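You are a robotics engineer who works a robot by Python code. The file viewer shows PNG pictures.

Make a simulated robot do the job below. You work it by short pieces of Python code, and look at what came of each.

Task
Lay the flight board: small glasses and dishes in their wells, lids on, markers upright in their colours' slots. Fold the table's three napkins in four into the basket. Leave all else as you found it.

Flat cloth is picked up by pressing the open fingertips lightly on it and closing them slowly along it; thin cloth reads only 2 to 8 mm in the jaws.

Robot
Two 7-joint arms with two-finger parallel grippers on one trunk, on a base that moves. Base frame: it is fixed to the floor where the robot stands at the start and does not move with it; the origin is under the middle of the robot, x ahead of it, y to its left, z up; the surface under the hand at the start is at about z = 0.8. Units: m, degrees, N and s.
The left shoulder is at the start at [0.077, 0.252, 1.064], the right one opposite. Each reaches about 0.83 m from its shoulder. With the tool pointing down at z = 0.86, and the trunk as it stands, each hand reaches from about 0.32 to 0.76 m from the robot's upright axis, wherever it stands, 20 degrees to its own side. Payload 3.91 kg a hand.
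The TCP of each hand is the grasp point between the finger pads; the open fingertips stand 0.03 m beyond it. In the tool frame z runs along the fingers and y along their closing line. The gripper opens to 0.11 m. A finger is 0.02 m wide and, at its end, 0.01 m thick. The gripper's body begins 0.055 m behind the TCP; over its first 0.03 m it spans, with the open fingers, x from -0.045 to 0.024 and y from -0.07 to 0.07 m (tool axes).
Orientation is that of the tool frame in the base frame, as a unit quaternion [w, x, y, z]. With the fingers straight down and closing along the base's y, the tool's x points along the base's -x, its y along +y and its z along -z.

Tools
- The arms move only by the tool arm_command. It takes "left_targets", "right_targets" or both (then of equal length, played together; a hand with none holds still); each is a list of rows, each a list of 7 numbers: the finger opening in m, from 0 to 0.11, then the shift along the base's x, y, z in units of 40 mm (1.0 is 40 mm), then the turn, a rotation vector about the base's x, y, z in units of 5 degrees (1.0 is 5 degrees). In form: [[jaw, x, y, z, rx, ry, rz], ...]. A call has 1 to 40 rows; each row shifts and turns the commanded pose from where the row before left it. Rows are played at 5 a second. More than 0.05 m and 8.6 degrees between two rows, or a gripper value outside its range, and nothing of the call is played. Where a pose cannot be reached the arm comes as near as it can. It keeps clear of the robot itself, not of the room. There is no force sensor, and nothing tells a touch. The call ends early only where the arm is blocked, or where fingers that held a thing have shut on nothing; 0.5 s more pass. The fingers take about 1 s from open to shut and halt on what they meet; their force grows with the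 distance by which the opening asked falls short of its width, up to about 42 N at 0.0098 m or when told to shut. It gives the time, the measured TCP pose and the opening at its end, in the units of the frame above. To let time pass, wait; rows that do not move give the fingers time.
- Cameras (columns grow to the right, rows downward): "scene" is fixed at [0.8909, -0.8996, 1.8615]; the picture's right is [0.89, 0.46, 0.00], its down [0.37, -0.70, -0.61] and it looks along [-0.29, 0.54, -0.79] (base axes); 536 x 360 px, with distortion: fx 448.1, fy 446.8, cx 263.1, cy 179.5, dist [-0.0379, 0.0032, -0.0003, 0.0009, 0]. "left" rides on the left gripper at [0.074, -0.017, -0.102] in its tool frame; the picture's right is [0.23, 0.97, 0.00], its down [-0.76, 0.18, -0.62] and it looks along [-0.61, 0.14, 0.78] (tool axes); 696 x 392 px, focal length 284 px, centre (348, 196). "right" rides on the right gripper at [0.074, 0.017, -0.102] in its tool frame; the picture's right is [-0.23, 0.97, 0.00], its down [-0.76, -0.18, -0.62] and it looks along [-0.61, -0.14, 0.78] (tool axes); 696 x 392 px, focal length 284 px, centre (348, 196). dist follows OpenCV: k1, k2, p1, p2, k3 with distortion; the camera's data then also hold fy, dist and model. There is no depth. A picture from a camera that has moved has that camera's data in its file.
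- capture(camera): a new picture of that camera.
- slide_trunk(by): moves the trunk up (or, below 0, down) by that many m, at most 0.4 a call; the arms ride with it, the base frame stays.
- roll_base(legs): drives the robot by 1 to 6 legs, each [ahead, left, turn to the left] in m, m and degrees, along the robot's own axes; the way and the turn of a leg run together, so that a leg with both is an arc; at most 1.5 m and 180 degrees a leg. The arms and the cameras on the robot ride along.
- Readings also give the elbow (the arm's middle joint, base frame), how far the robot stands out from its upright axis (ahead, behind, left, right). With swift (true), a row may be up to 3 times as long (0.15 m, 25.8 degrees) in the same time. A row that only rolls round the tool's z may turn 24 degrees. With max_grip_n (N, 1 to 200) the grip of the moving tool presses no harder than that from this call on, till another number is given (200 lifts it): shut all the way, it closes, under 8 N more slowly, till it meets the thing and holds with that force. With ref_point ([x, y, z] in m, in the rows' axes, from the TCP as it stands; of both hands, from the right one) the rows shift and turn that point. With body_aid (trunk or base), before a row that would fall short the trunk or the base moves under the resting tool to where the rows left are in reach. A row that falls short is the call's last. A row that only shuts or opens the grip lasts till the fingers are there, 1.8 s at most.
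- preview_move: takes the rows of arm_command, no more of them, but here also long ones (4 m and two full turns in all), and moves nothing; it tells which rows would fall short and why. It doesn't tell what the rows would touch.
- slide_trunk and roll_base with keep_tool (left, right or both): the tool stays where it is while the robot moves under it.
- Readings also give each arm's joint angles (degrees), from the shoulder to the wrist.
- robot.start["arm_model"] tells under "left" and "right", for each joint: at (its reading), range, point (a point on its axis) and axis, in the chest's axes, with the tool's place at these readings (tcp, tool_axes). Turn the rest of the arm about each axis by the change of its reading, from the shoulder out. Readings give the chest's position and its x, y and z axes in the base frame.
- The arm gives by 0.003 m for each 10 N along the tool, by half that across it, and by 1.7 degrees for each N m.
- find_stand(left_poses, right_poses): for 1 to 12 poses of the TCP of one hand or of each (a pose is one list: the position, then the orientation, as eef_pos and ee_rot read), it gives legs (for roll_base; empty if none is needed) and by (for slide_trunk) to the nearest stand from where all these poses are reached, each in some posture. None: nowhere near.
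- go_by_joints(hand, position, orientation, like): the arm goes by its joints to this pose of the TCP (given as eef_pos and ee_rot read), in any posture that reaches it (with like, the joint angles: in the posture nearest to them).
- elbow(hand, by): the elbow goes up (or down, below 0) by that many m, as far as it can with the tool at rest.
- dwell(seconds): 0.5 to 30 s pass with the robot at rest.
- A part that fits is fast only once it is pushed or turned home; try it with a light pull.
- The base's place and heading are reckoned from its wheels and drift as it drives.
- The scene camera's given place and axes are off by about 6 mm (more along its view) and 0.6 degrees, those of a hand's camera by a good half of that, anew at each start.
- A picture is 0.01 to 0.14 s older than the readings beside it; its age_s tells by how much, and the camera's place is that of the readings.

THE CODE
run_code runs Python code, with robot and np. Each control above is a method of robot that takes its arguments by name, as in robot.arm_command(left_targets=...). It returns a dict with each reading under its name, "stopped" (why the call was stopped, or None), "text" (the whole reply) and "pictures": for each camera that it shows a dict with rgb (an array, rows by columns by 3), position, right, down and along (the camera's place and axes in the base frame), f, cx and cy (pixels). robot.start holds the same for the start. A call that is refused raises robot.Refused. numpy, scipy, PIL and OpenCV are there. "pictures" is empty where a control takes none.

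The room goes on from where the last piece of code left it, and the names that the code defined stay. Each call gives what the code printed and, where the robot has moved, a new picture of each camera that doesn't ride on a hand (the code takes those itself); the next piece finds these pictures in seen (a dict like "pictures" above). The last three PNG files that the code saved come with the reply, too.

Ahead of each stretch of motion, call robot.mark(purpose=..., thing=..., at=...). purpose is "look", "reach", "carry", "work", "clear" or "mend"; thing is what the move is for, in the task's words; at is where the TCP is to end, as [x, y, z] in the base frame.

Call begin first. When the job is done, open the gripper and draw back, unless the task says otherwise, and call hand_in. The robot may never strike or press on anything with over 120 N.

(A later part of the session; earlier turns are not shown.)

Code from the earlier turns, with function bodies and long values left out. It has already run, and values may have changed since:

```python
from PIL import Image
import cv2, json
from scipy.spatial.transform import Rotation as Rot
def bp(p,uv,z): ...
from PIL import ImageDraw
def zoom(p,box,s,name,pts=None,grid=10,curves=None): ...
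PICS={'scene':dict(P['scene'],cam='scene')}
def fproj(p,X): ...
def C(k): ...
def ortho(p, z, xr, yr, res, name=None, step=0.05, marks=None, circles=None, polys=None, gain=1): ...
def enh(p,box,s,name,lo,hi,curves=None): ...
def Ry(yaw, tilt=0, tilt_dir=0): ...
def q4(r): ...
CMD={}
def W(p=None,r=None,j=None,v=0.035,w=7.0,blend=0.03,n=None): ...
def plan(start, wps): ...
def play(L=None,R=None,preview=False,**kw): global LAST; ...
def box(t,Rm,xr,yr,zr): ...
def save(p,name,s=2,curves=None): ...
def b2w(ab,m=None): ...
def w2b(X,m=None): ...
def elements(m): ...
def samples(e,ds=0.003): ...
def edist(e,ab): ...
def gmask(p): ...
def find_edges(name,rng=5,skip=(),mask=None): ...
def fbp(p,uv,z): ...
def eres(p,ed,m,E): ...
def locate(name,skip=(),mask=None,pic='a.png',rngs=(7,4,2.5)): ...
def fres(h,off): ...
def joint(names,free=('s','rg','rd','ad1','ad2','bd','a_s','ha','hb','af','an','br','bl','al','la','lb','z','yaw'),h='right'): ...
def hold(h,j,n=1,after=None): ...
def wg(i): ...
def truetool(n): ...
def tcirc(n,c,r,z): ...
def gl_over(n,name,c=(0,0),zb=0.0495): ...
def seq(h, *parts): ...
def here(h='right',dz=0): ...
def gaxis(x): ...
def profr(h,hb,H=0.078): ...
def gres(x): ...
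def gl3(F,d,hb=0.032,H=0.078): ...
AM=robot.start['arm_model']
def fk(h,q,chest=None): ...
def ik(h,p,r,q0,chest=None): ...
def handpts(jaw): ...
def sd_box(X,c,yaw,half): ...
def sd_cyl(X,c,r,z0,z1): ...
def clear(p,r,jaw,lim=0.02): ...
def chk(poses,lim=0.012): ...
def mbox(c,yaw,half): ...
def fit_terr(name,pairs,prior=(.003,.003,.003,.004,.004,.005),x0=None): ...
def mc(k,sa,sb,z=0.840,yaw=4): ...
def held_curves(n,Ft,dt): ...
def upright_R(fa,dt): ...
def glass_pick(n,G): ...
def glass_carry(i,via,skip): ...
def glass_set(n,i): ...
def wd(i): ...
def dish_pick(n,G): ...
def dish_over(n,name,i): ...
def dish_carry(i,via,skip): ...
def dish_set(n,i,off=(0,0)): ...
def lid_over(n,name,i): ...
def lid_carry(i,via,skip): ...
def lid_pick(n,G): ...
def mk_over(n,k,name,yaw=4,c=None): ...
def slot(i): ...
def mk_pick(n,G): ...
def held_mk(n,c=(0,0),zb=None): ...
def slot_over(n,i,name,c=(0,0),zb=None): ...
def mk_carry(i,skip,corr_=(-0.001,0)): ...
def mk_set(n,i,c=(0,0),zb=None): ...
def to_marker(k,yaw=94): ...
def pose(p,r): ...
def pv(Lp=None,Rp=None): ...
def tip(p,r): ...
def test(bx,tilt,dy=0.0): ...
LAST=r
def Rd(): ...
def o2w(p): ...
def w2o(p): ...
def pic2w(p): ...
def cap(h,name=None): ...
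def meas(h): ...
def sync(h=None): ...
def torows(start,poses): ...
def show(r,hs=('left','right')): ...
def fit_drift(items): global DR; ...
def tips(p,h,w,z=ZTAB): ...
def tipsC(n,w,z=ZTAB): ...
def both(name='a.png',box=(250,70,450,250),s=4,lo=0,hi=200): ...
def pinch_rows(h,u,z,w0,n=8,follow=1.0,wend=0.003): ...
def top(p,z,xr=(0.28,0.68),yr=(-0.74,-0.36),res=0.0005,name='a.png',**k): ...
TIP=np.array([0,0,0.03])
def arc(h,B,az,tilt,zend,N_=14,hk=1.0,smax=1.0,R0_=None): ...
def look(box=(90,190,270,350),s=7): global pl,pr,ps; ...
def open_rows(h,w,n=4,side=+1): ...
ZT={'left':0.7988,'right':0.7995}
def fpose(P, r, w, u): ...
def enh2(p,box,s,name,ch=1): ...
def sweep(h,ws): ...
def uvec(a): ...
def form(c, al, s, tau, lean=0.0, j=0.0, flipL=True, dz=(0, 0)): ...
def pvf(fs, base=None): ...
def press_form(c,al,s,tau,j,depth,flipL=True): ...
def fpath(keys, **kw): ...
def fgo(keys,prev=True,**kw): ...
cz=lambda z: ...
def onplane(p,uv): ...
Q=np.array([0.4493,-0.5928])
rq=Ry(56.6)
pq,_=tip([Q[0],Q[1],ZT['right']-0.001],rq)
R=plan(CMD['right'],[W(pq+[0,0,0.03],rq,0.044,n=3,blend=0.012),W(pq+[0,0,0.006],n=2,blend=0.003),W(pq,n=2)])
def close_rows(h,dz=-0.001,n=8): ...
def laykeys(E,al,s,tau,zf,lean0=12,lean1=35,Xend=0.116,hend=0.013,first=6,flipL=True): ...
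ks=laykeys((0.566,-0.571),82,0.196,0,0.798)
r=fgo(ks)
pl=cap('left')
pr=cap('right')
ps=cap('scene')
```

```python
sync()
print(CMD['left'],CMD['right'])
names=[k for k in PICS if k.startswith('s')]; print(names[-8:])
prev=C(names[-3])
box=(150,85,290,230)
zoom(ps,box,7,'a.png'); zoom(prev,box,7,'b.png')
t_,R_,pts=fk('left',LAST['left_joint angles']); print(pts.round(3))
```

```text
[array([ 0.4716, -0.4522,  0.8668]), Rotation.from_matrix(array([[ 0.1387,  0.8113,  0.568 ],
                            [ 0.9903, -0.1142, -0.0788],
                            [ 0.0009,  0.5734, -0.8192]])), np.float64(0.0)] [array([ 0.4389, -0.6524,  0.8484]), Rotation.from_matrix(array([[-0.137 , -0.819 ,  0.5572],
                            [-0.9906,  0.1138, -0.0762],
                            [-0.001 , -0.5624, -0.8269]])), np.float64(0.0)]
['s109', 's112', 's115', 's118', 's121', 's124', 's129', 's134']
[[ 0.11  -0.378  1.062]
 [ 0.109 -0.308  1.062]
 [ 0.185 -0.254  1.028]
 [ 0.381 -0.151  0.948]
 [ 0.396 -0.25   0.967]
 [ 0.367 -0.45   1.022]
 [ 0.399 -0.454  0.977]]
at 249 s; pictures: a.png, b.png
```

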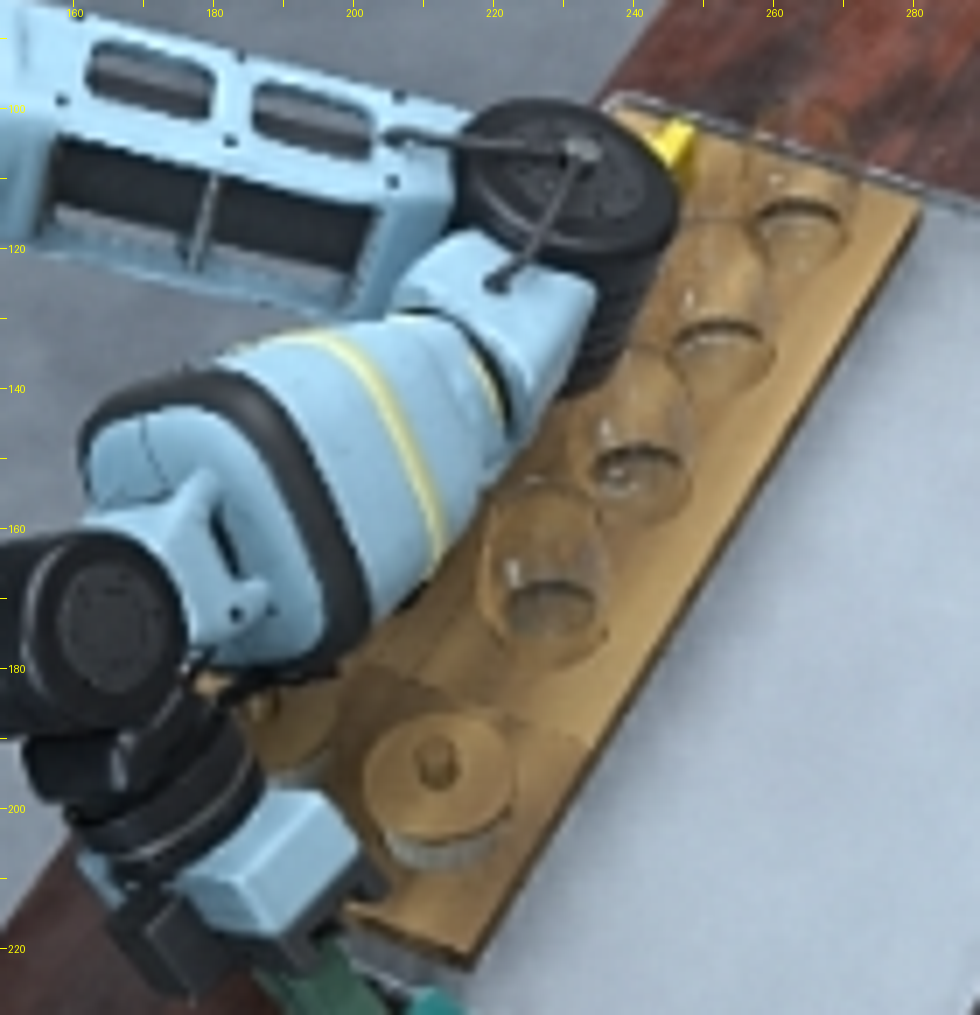

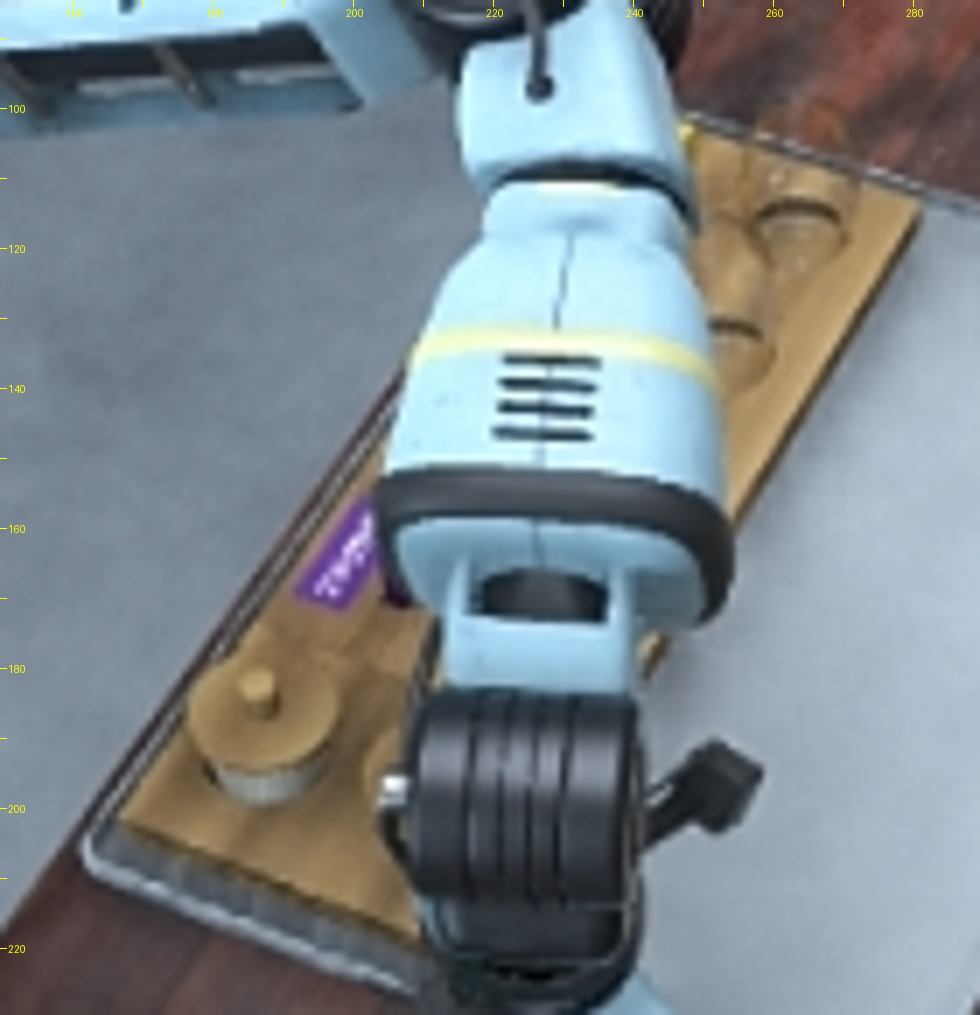

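```python
def arm_axes(h,q,chest=None):
    m=AM[h]; cA=np.array((chest or LAST)['chest axes']).T; Rm=np.eye(3); ax=[]
    for i in range(7):
        a=np.array(m['axis'][i]); a=a/np.linalg.norm(a); ax.append(cA@Rm@a)
        Rm=Rm@Rot.from_rotvec(a*np.radians(q[i]-m['at'][i])).as_matrix()
    return np.array(ax)
q=np.array(LAST['left_joint angles']); ax=arm_axes('left',q); _,_,pts=fk('left',q)
E=o2w(pts[3]) if True else None
print('elbow world',E,'axis',ax[3])
for k in (-0.06,-0.05,-0.04,0,0.04,0.05,0.06): print(k,(E+k*ax[3]).round(3),fproj(ps,(E+k*ax[3])[None]).round(1))
def w2o(p): return Rd().inv().apply(np.array(p)-o2w(np.zeros(3)))
def simq(h,poses,q0=None):
    q=np.array(LAST[h+'_joint angles'] if q0 is None else q0,float); out=[]
    for p,r,j in poses:
        q,e=ik(h,w2o(p),Rd().inv()*r,q); out.append((q,e,o2w(fk(h,q)[2][3])))
    return out
pL,rL,_=CMD['left']; tl=pL+rL.apply(TIP)
f1=form([0,0,0],80,0,0,28)['left'][1]; f2=form([0,0,0],65,0,0,10)['left'][1]
L=plan(CMD['left'],[W(*tip(tl+[-0.012,0,0.028],f1),0.03,n=2),W(*tip(tl+[0.0,0,0.075],f2),0.04,n=4)])
for (q,e,el) in simq('left',L): print(q.round(0),round(e,1),el.round(3))
```

```text
elbow world [ 0.3785 -0.1382  0.9476] axis [-0.2665 -0.2222 -0.9378]
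-0.06 [ 0.394 -0.125  1.004] [[233.4 104. ]]
-0.05 [ 0.392 -0.127  0.995] [[232.3 106.6]]
-0.04 [ 0.389 -0.129  0.985] [[231.2 109.3]]
0 [ 0.378 -0.138  0.948] [[227.1 119.5]]
0.04 [ 0.368 -0.147  0.91 ] [[223.1 129.4]]
0.05 [ 0.365 -0.149  0.901] [[222.2 131.8]]
0.06 [ 0.363 -0.152  0.891] [[221.2 134.1]]
[ 100.   32.  -72.  135. -132.  105.  170.] 0.0 [ 0.384 -0.141  0.957]
[ 101.   31.  -69.  134. -126.  106.  169.] 0.0 [ 0.389 -0.144  0.966]
[ 103.   31.  -66.  131. -118.  106.  164.] 0.0 [ 0.393 -0.146  0.976]
[ 105.   30.  -64.  127. -111.  107.  159.] 0.0 [ 0.398 -0.15   0.985]
[ 107.   29.  -62.  123. -106.  108.  153.] 0.0 [ 0.402 -0.155  0.994]
[ 108.   28.  -61.  118. -100.  110.  148.] 0.0 [ 0.408 -0.163  1.003]
at 249 s; pictures: none, as the robot has not moved
```

```python
def after(h,rows_,wps):
    return rows_+plan(rows_[-1],wps)
oL=open_rows('left',0.03,3); oR=open_rows('right',0.034,3)
tl=oL[-1][0]+oL[-1][1].apply(TIP); tr=oR[-1][0]+oR[-1][1].apply(TIP)
L=after('left',oL,[W(*tip(tl+[-0.014,0,0.028],f1),0.03,n=2),W(*tip(tl+[0.01,0,0.075],form([0,0,0],55,0,0,5)['left'][1]),0.04,n=5)])
R=after('right',oR,[W(*tip(tr+[-0.022,0.003,0.028],form([0,0,0],80,0,0,30)['right'][1]),0.034,n=2),W(*tip(tr+[-0.02,0.0,0.075],form([0,0,0],55,0,0,5)['right'][1]),0.04,n=5)])
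print([el.round(3).tolist() for q,e,el in simq('left',L)])
robot.mark(purpose='clear',thing='teal napkin',at=[float(x) for x in L[-1][0]])
r=play(L,R)
pl=cap('left');pr=cap('right');ps=cap('scene')
zoom(ps,box,7,'a.png');top(pr,0.800,(0.36,0.64),(-0.72,-0.38),0.0004,'b.png');top(ps,0.7985,(0.36,0.64),(-0.72,-0.38),0.0004,'c.png')
```

```text
[[0.38, -0.139, 0.95], [0.381, -0.14, 0.952], [0.382, -0.14, 0.954], [0.387, -0.143, 0.963], [0.392, -0.147, 0.971], [0.396, -0.148, 0.981], [0.4, -0.152, 0.99], [0.405, -0.158, 0.999], [0.41, -0.166, 1.007], [0.416, -0.177, 1.016]]
left pos [ 0.5087 -0.455   0.9563] err mm [ 0.  -0.2  0.6] rot err [-0.1 -0.1 -0.3] grip 0.04 q [121.2, 28.8, -74.1, 108.1, -89.6, 101.2, 133.6] elbow [0.4138, -0.171, 1.064]
right pos [ 0.4474 -0.6542  0.9385] err mm [-0.   0.9  0.5] rot err [0.2 0.  0.2] grip 0.0404 q [125.4, 32.1, -81.1, 121.5, 93.7, -100.2, 34.4] elbow [0.411, -0.962, 1.083]
t 251.9 stopped None trunk [-0.325, 0.189]
at 252 s; pictures: scene, a.png, b.png, c.png
```

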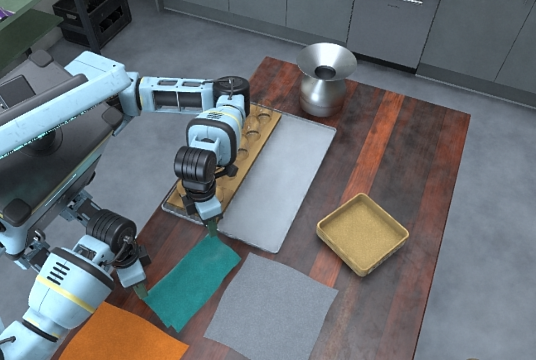

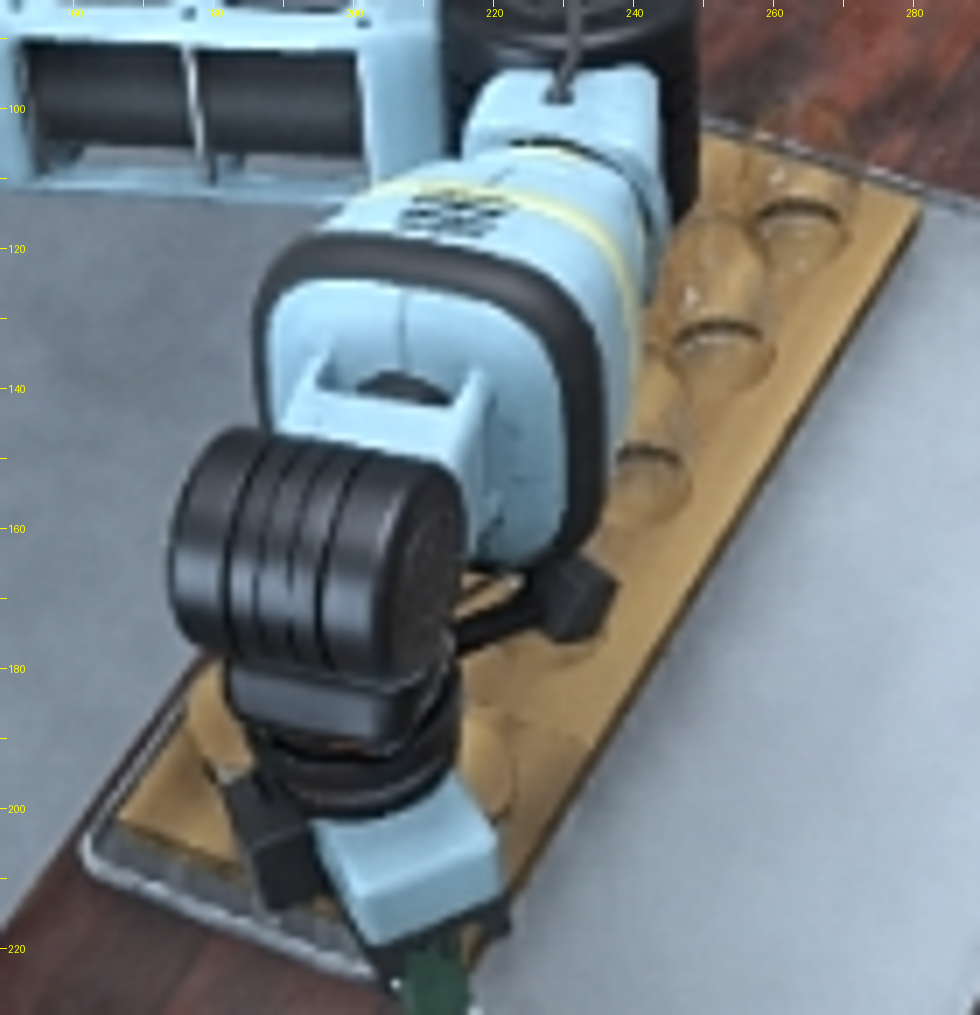

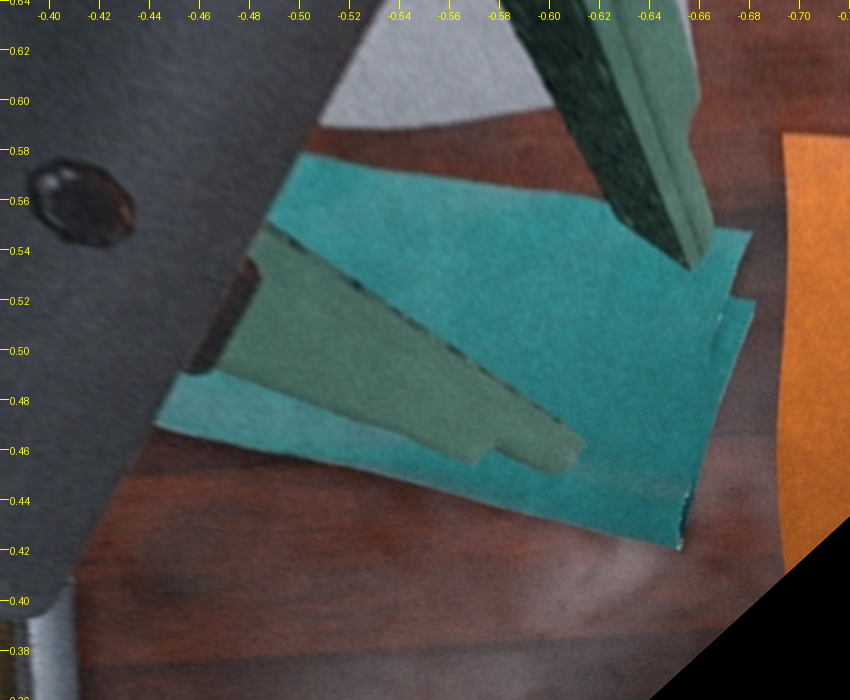

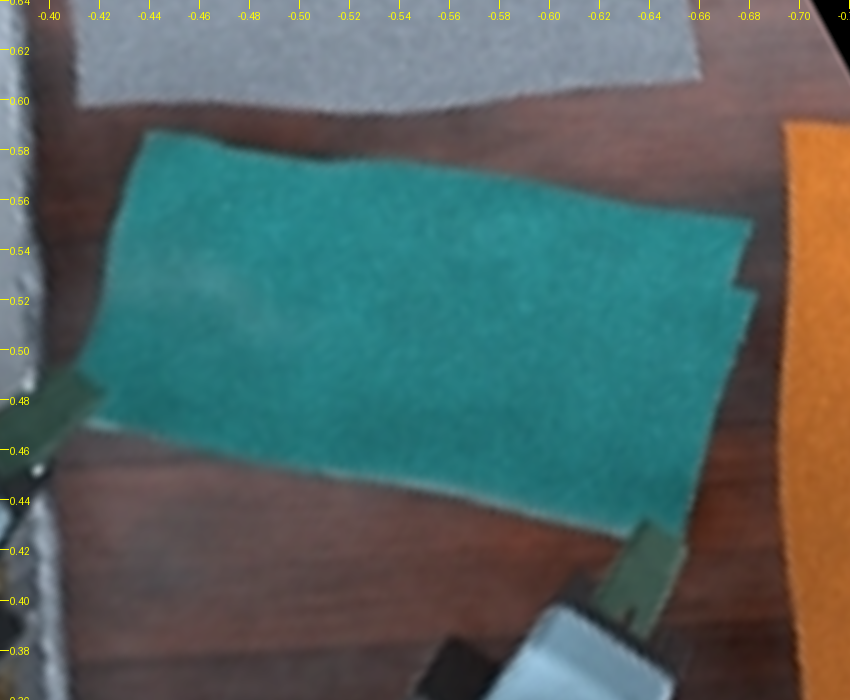

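```python
def shade(p,z,name,xr=(0.40,0.62),yr=(-0.70,-0.39),res=0.0003,sig=5,tint='teal'):
    raw=ortho(p,z,xr,yr,res).astype(float); g=raw.sum(2)
    if tint=='teal': m=(raw[...,1]>raw[...,0]*1.6)
    elif tint=='orange': m=(raw[...,0]>raw[...,2]*2.5)&(raw[...,0]>110)
    else: m=(abs(raw[...,0]-raw[...,1])<14)&(raw[...,2]>=raw[...,0])&(g>200)
    m=cv2.erode(m.astype(np.uint8),np.ones((5,5),np.uint8)).astype(float)
    bl=lambda s:cv2.GaussianBlur(g*m,(0,0),s)/np.maximum(cv2.GaussianBlur(m,(0,0),s),1e-3)
    d=(bl(sig)/np.maximum(bl(50),1)-1)*m
    im=Image.fromarray(np.clip(128+d*2200,0,255).astype(np.uint8)).convert('RGB'); dr=ImageDraw.Draw(im)
    for x in np.arange(np.ceil(xr[0]/.02)*.02,xr[1],.02): dr.text((2,(xr[1]-x)/res-5),'- %.2f'%x,fill='yellow')
    for y in np.arange(np.ceil(yr[0]/.02)*.02,yr[1],.02): dr.text(((yr[1]-y)/res-2,2),'|%.2f'%y,fill='yellow')
    im.save(name)
shade(pl,0.8,'a.png'); shade(ps,0.7985,'b.png'); save(pl,'c.png')
```

```text
at 252 s; pictures: a.png, b.png, c.png
```

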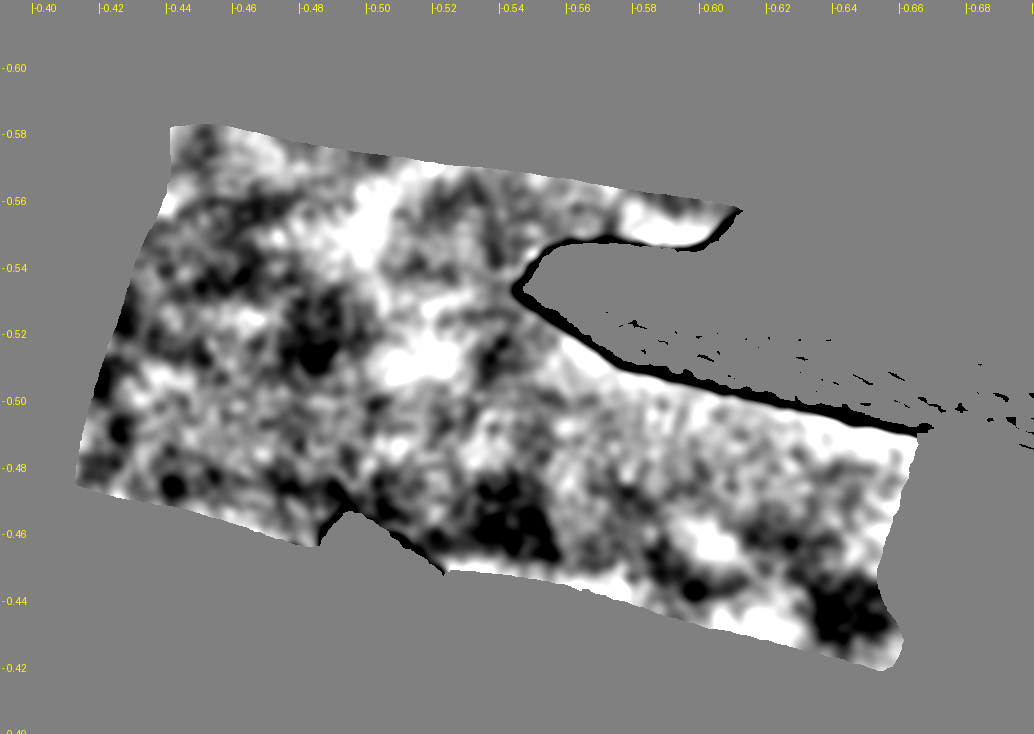

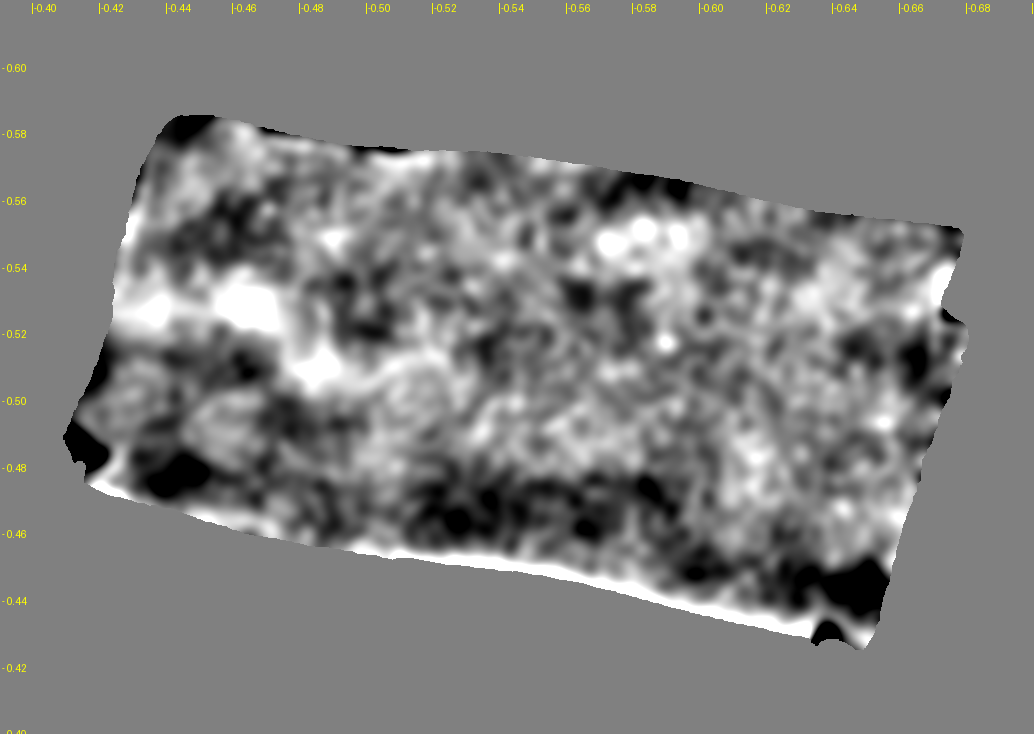

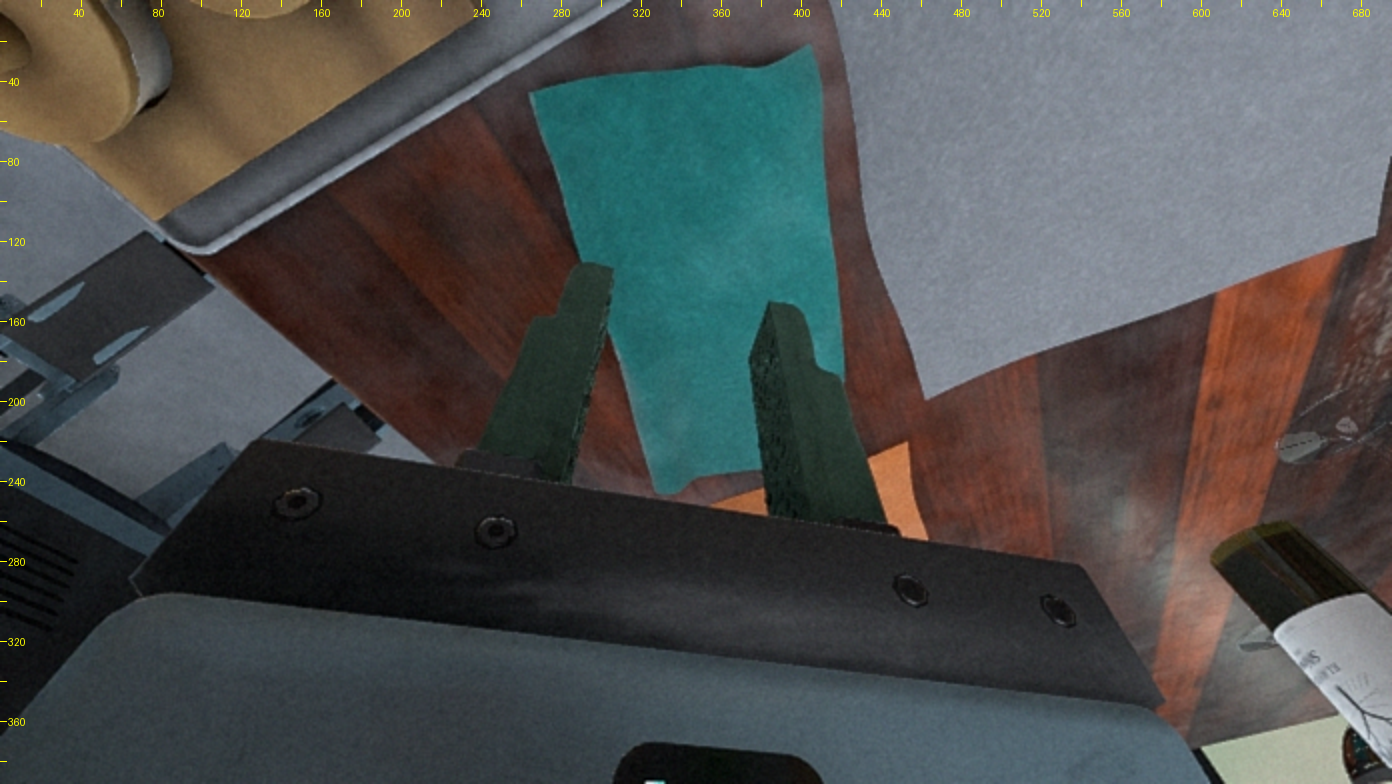

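```python
def form(c,al,s,tau,lean=0.0,j=0.0,flipL=True,dz=(0,0)):
    d=uvec(al); Rl=Rot.from_rotvec(-d*np.radians(lean)); out={}
    tau=(tau,tau) if np.isscalar(tau) else tau
    for h,sg,z,t in (('left',1,dz[0],tau[0]),('right',-1,dz[1],tau[1])):
        yaw=al+(180 if (h=='left' and flipL) else 0)
        r=Rl*Ry(yaw,t,al+(180 if sg>0 else 0))
        out[h]=(np.array(c,float)+sg*s/2*d+[0,0,z]-r.apply(TIP),r,j)
    return out
def press_form(c,al,s,tau,j,depth,flipL=True):
    tau=(tau,tau) if np.isscalar(tau) else tau
    e=[0.01*np.sin(np.radians(t))-depth for t in tau]
    return form([c[0],c[1],0],al,s,tau,0,j,flipL,dz=(ZT['left']+e[0],ZT['right']+e[1]))
def elb(P):
    for h in P:
        o=simq(h,P[h]); print(h,'min elbow z %.3f'%min(x[2][2] for x in o),'q7 range',round(min(x[0][6] for x in o)),round(max(x[0][6] for x in o)),'q6',round(max(abs(x[0][5]) for x in o)),'ik err',round(max(x[1] for x in o),1))
ALT=-13.5; SS=0.070; TAU=(0,18); CT=np.array([0.449,-0.5325,0])+uvec(ALT)*0.050
fp=press_form(CT,ALT,SS,TAU,0.044,0.003)
P={}
for h,sg in (('left',1),('right',-1)):
    p,r_,j=fp[h]
    P[h]=plan(CMD[h],[W(p+sg*uvec(ALT)*0.016+sg*uvec(ALT+90)*0.012+[0,0,0.05],r_,j,n=10,blend=0.02),W(p+[0,0,0.010],n=3,blend=0.004),W(p,n=3)])
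    chk(P[h])
elb(P)
r=play(P['left'],P['right'],preview=True)
robot.mark(purpose='reach',thing='teal napkin, middle line for second fold',at=[float(x) for x in fp['left'][0]])
if 'every row' in r['text']:
    r=play(P['left'],P['right']); look((150,85,290,230))
```

```text
clearances mm {}
clearances mm {}
left min elbow z 1.009 q7 range 61 127 q6 101 ik err 0.0
right min elbow z 1.022 q7 range 43 118 q6 101 ik err 0.0
every row is in reach
left pos [ 0.5319 -0.5521  0.8287] err mm [0.2 0.3 2.9] rot err [ 0.1 -0.5  0.2] grip 0.0428 q [112.4, 11.0, -85.3, 89.0, -100.0, 92.6, 63.9] elbow [0.4372, -0.271, 1.009]
right pos [ 0.4544 -0.533   0.8308] err mm [-0.2  0.8  2.7] rot err [ 0.2 -0.2  0.1] grip 0.0436 q [116.2, 9.9, -93.8, 112.7, 66.4, -95.7, 116.2] elbow [0.444, -0.8371, 1.0269]
t 255.4 stopped None trunk [-0.325, 0.189]
at 255 s; pictures: scene, a.png, b.png, c.png
```

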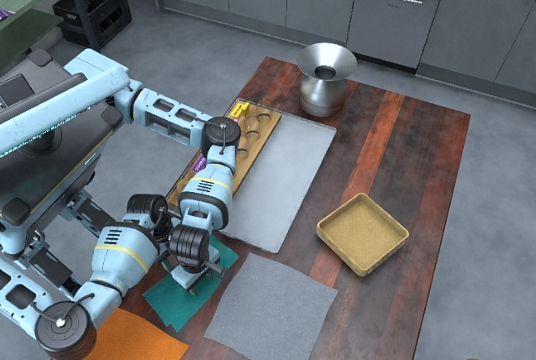

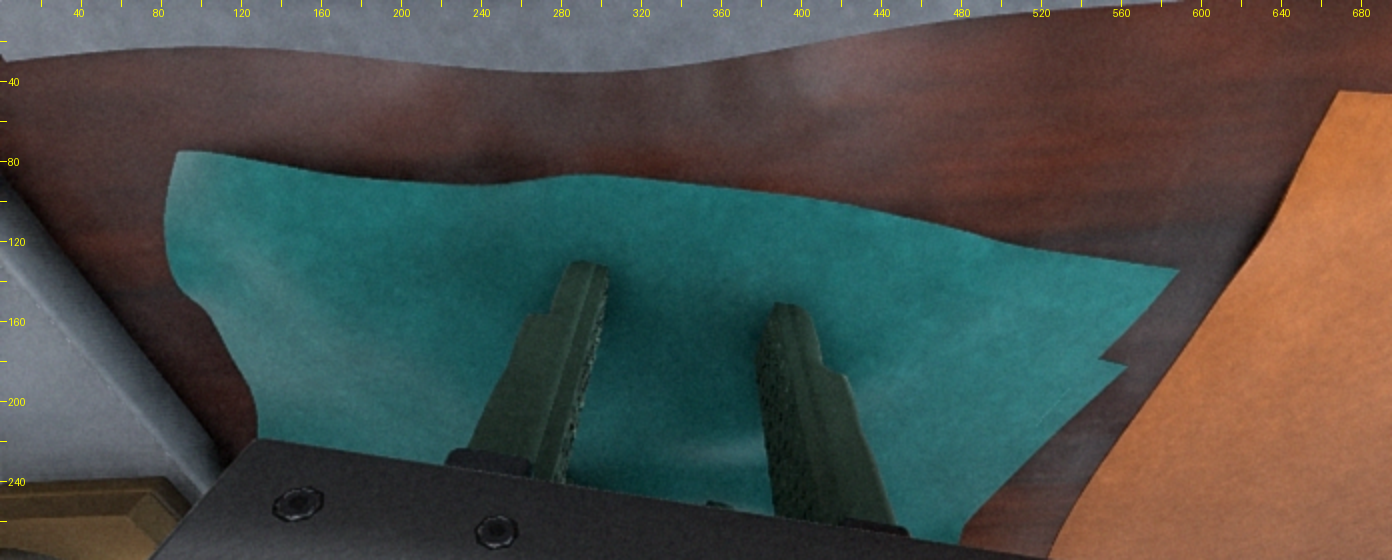

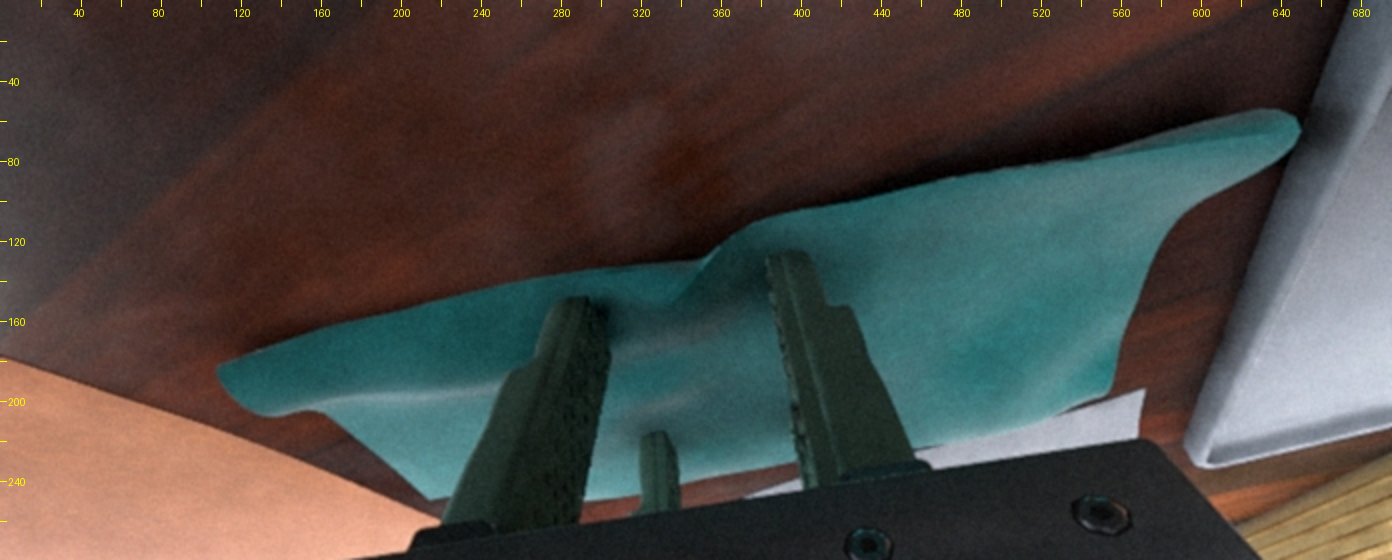

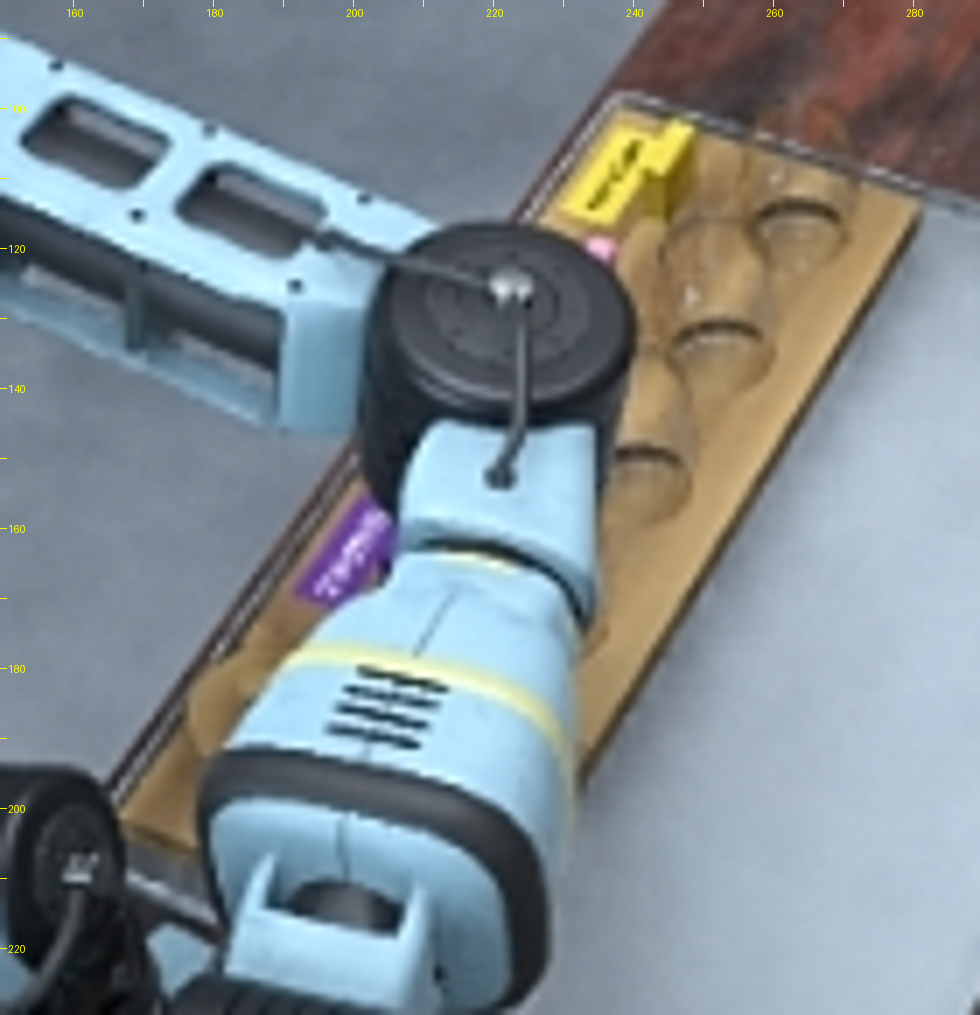

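```python
names=[k for k in PICS if k.startswith('s')]; print(names[-4:])
enh(pl,(60,50,330,230),4,'a.png',0,130)
enh(pr,(430,30,680,250),4,'b.png',0,170)
zoom(C(names[-2]),(185,220,255,300),13,'c.png')
n_=uvec(ALT+90)
for h,p_,pts in (('left',pl,[(88,75),(82,120),(127,200),(589,134),(562,182),(480,262)]),('right',pr,[(648,65),(580,125),(555,195),(108,185),(213,248)])):
    t=meas(h)[0]+meas(h)[1].apply(TIP)
    print(h,[(round(float((bp(p_,u,0.800)-t)@n_*1000)),round(float((bp(p_,u,0.800)-t)@uvec(ALT)*1000))) for u in pts])
```

```text
['s129', 's134', 's137', 's140']
left [(117, 17), (127, -7), (117, -56), (-119, 43), (-126, 14), (-117, -61)]
right [(132, -12), (119, 17), (132, 87), (-128, -10), (-126, 81)]
at 255 s; pictures: a.png, b.png, c.png
```

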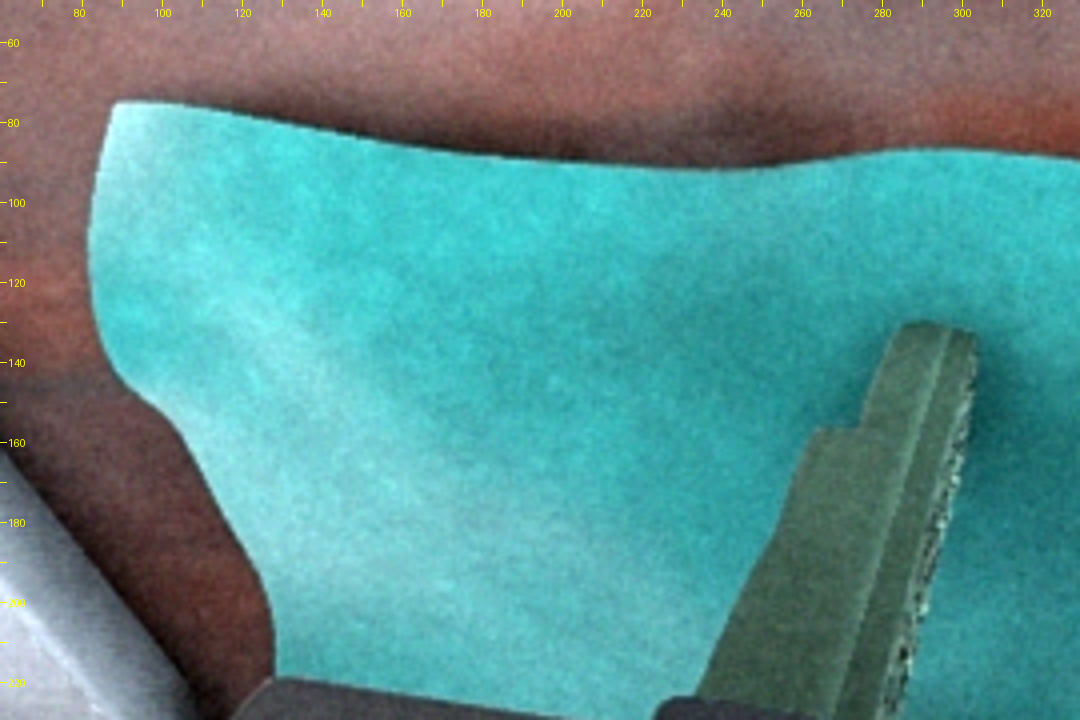

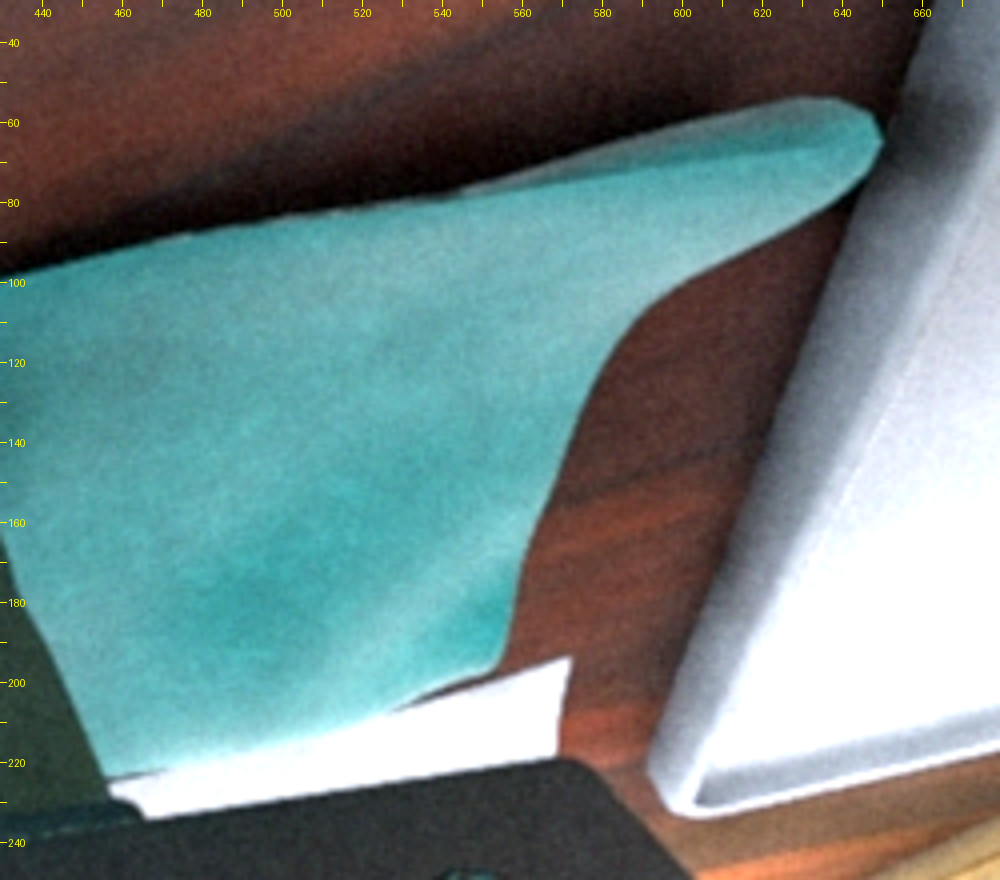

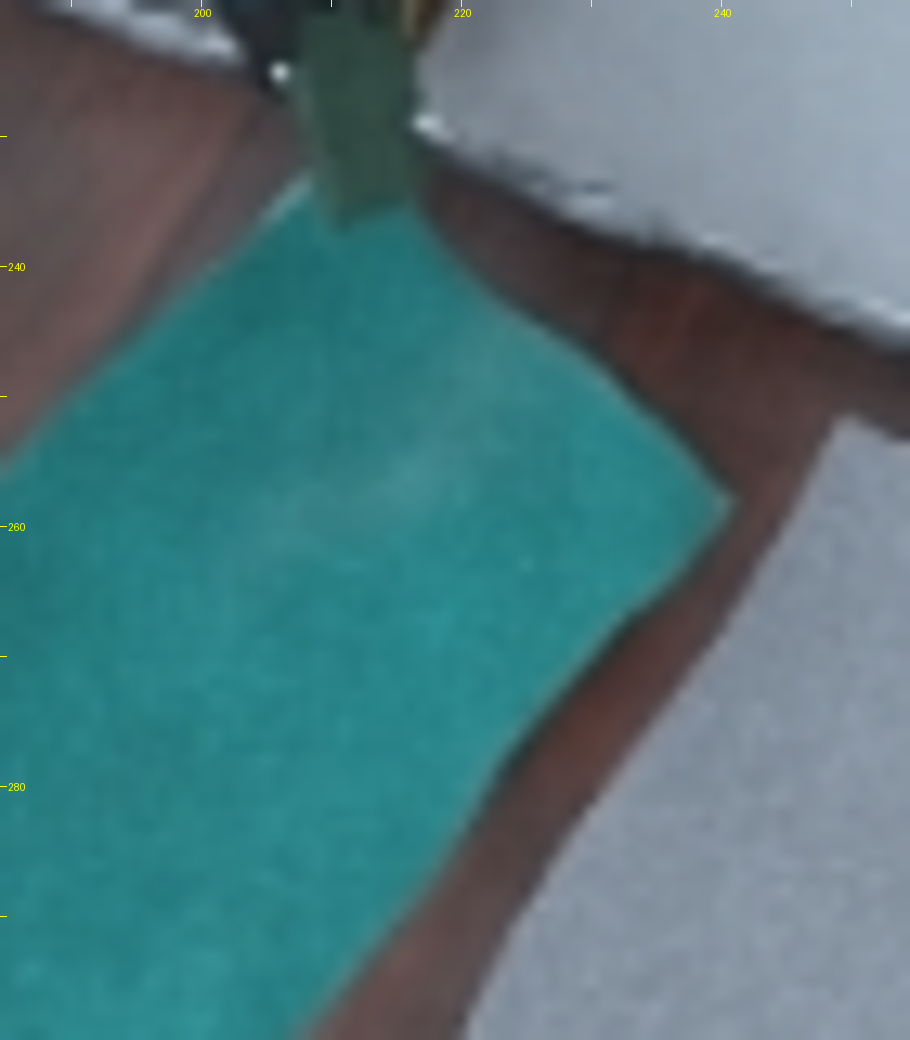

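```python
robot.mark(purpose='work',thing='teal napkin, second fold',at=[float(x) for x in CMD['left'][0]])
r=play(close_rows('left',-0.0005,6),close_rows('right',-0.0005,6)); look()
for h,p_ in (('left',pl),('right',pr)): print(h,meas(h)[0])
```

```text
STOPPED t: 268.0
left_eef_pos: [0.5348, -0.5639, 0.8291]
left_ee_rot: [0.0, 0.993, -0.114, 0.002]
left_grip_width: 0.0064
left_joint angles: [112.5, 11.1, -85.1, 89.4, -99.8, 92.8, 64.0]
left_elbow: [0.4372, -0.271, 1.009]
right_eef_pos: [0.458, -0.5455, 0.8303]
right_ee_rot: [0.159, 0.117, 0.98, -0.019]
right_grip_width: 0.0072
right_joint angles: [117.0, 9.7, -94.4, 112.8, 66.8, -95.6, 117.1]
right_elbow: [0.445, -0.836, 1.03]
left joints allow a turn about the tool's z of: [230.0, -110.0]
right joints allow a turn about the tool's z of: [60.0, -170.0]
trunk travel left (down, up): [-0.325, 0.189]
robot x, y, heading: [0.0353, -0.5591, 0.4]
stands out: [0.6, 0.31, 0.35, 0.34]
chest position: [0.0941, -0.5603, 1.0729]
chest axes: [[0.8458, 0.0061, -0.5335], [-0.0072, 1.0, 0.0], [0.5334, 0.0039, 0.8458]]
stopped in row 5 (right hand): the held thing left the tool; the commanded pose is now the measured one
left pos [ 0.531  -0.5523  0.8291] err mm [-0.7  0.1  3.8] rot err [-0.  -0.2  0.2] grip 0.0064 q [112.5, 11.1, -85.1, 89.4, -99.8, 92.8, 64.0] elbow [0.4372, -0.271, 1.009]
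right pos [ 0.4543 -0.5335  0.8303] err mm [-0.3  0.3  2.7] rot err [-0.1 -0.4 -0.4] grip 0.0072 q [117.0, 9.7, -94.4, 112.8, 66.8, -95.6, 117.1] elbow [0.445, -0.836, 1.03]
t 268.0 stopped stopped in row 5 (right hand): the held thing left the tool; the commanded pose is now the measured one trunk [-0.325, 0.189]
left [ 0.531  -0.5523  0.8291]
right [ 0.4543 -0.5335  0.8303]
at 268 s; pictures: scene, a.png, b.png, c.png
```

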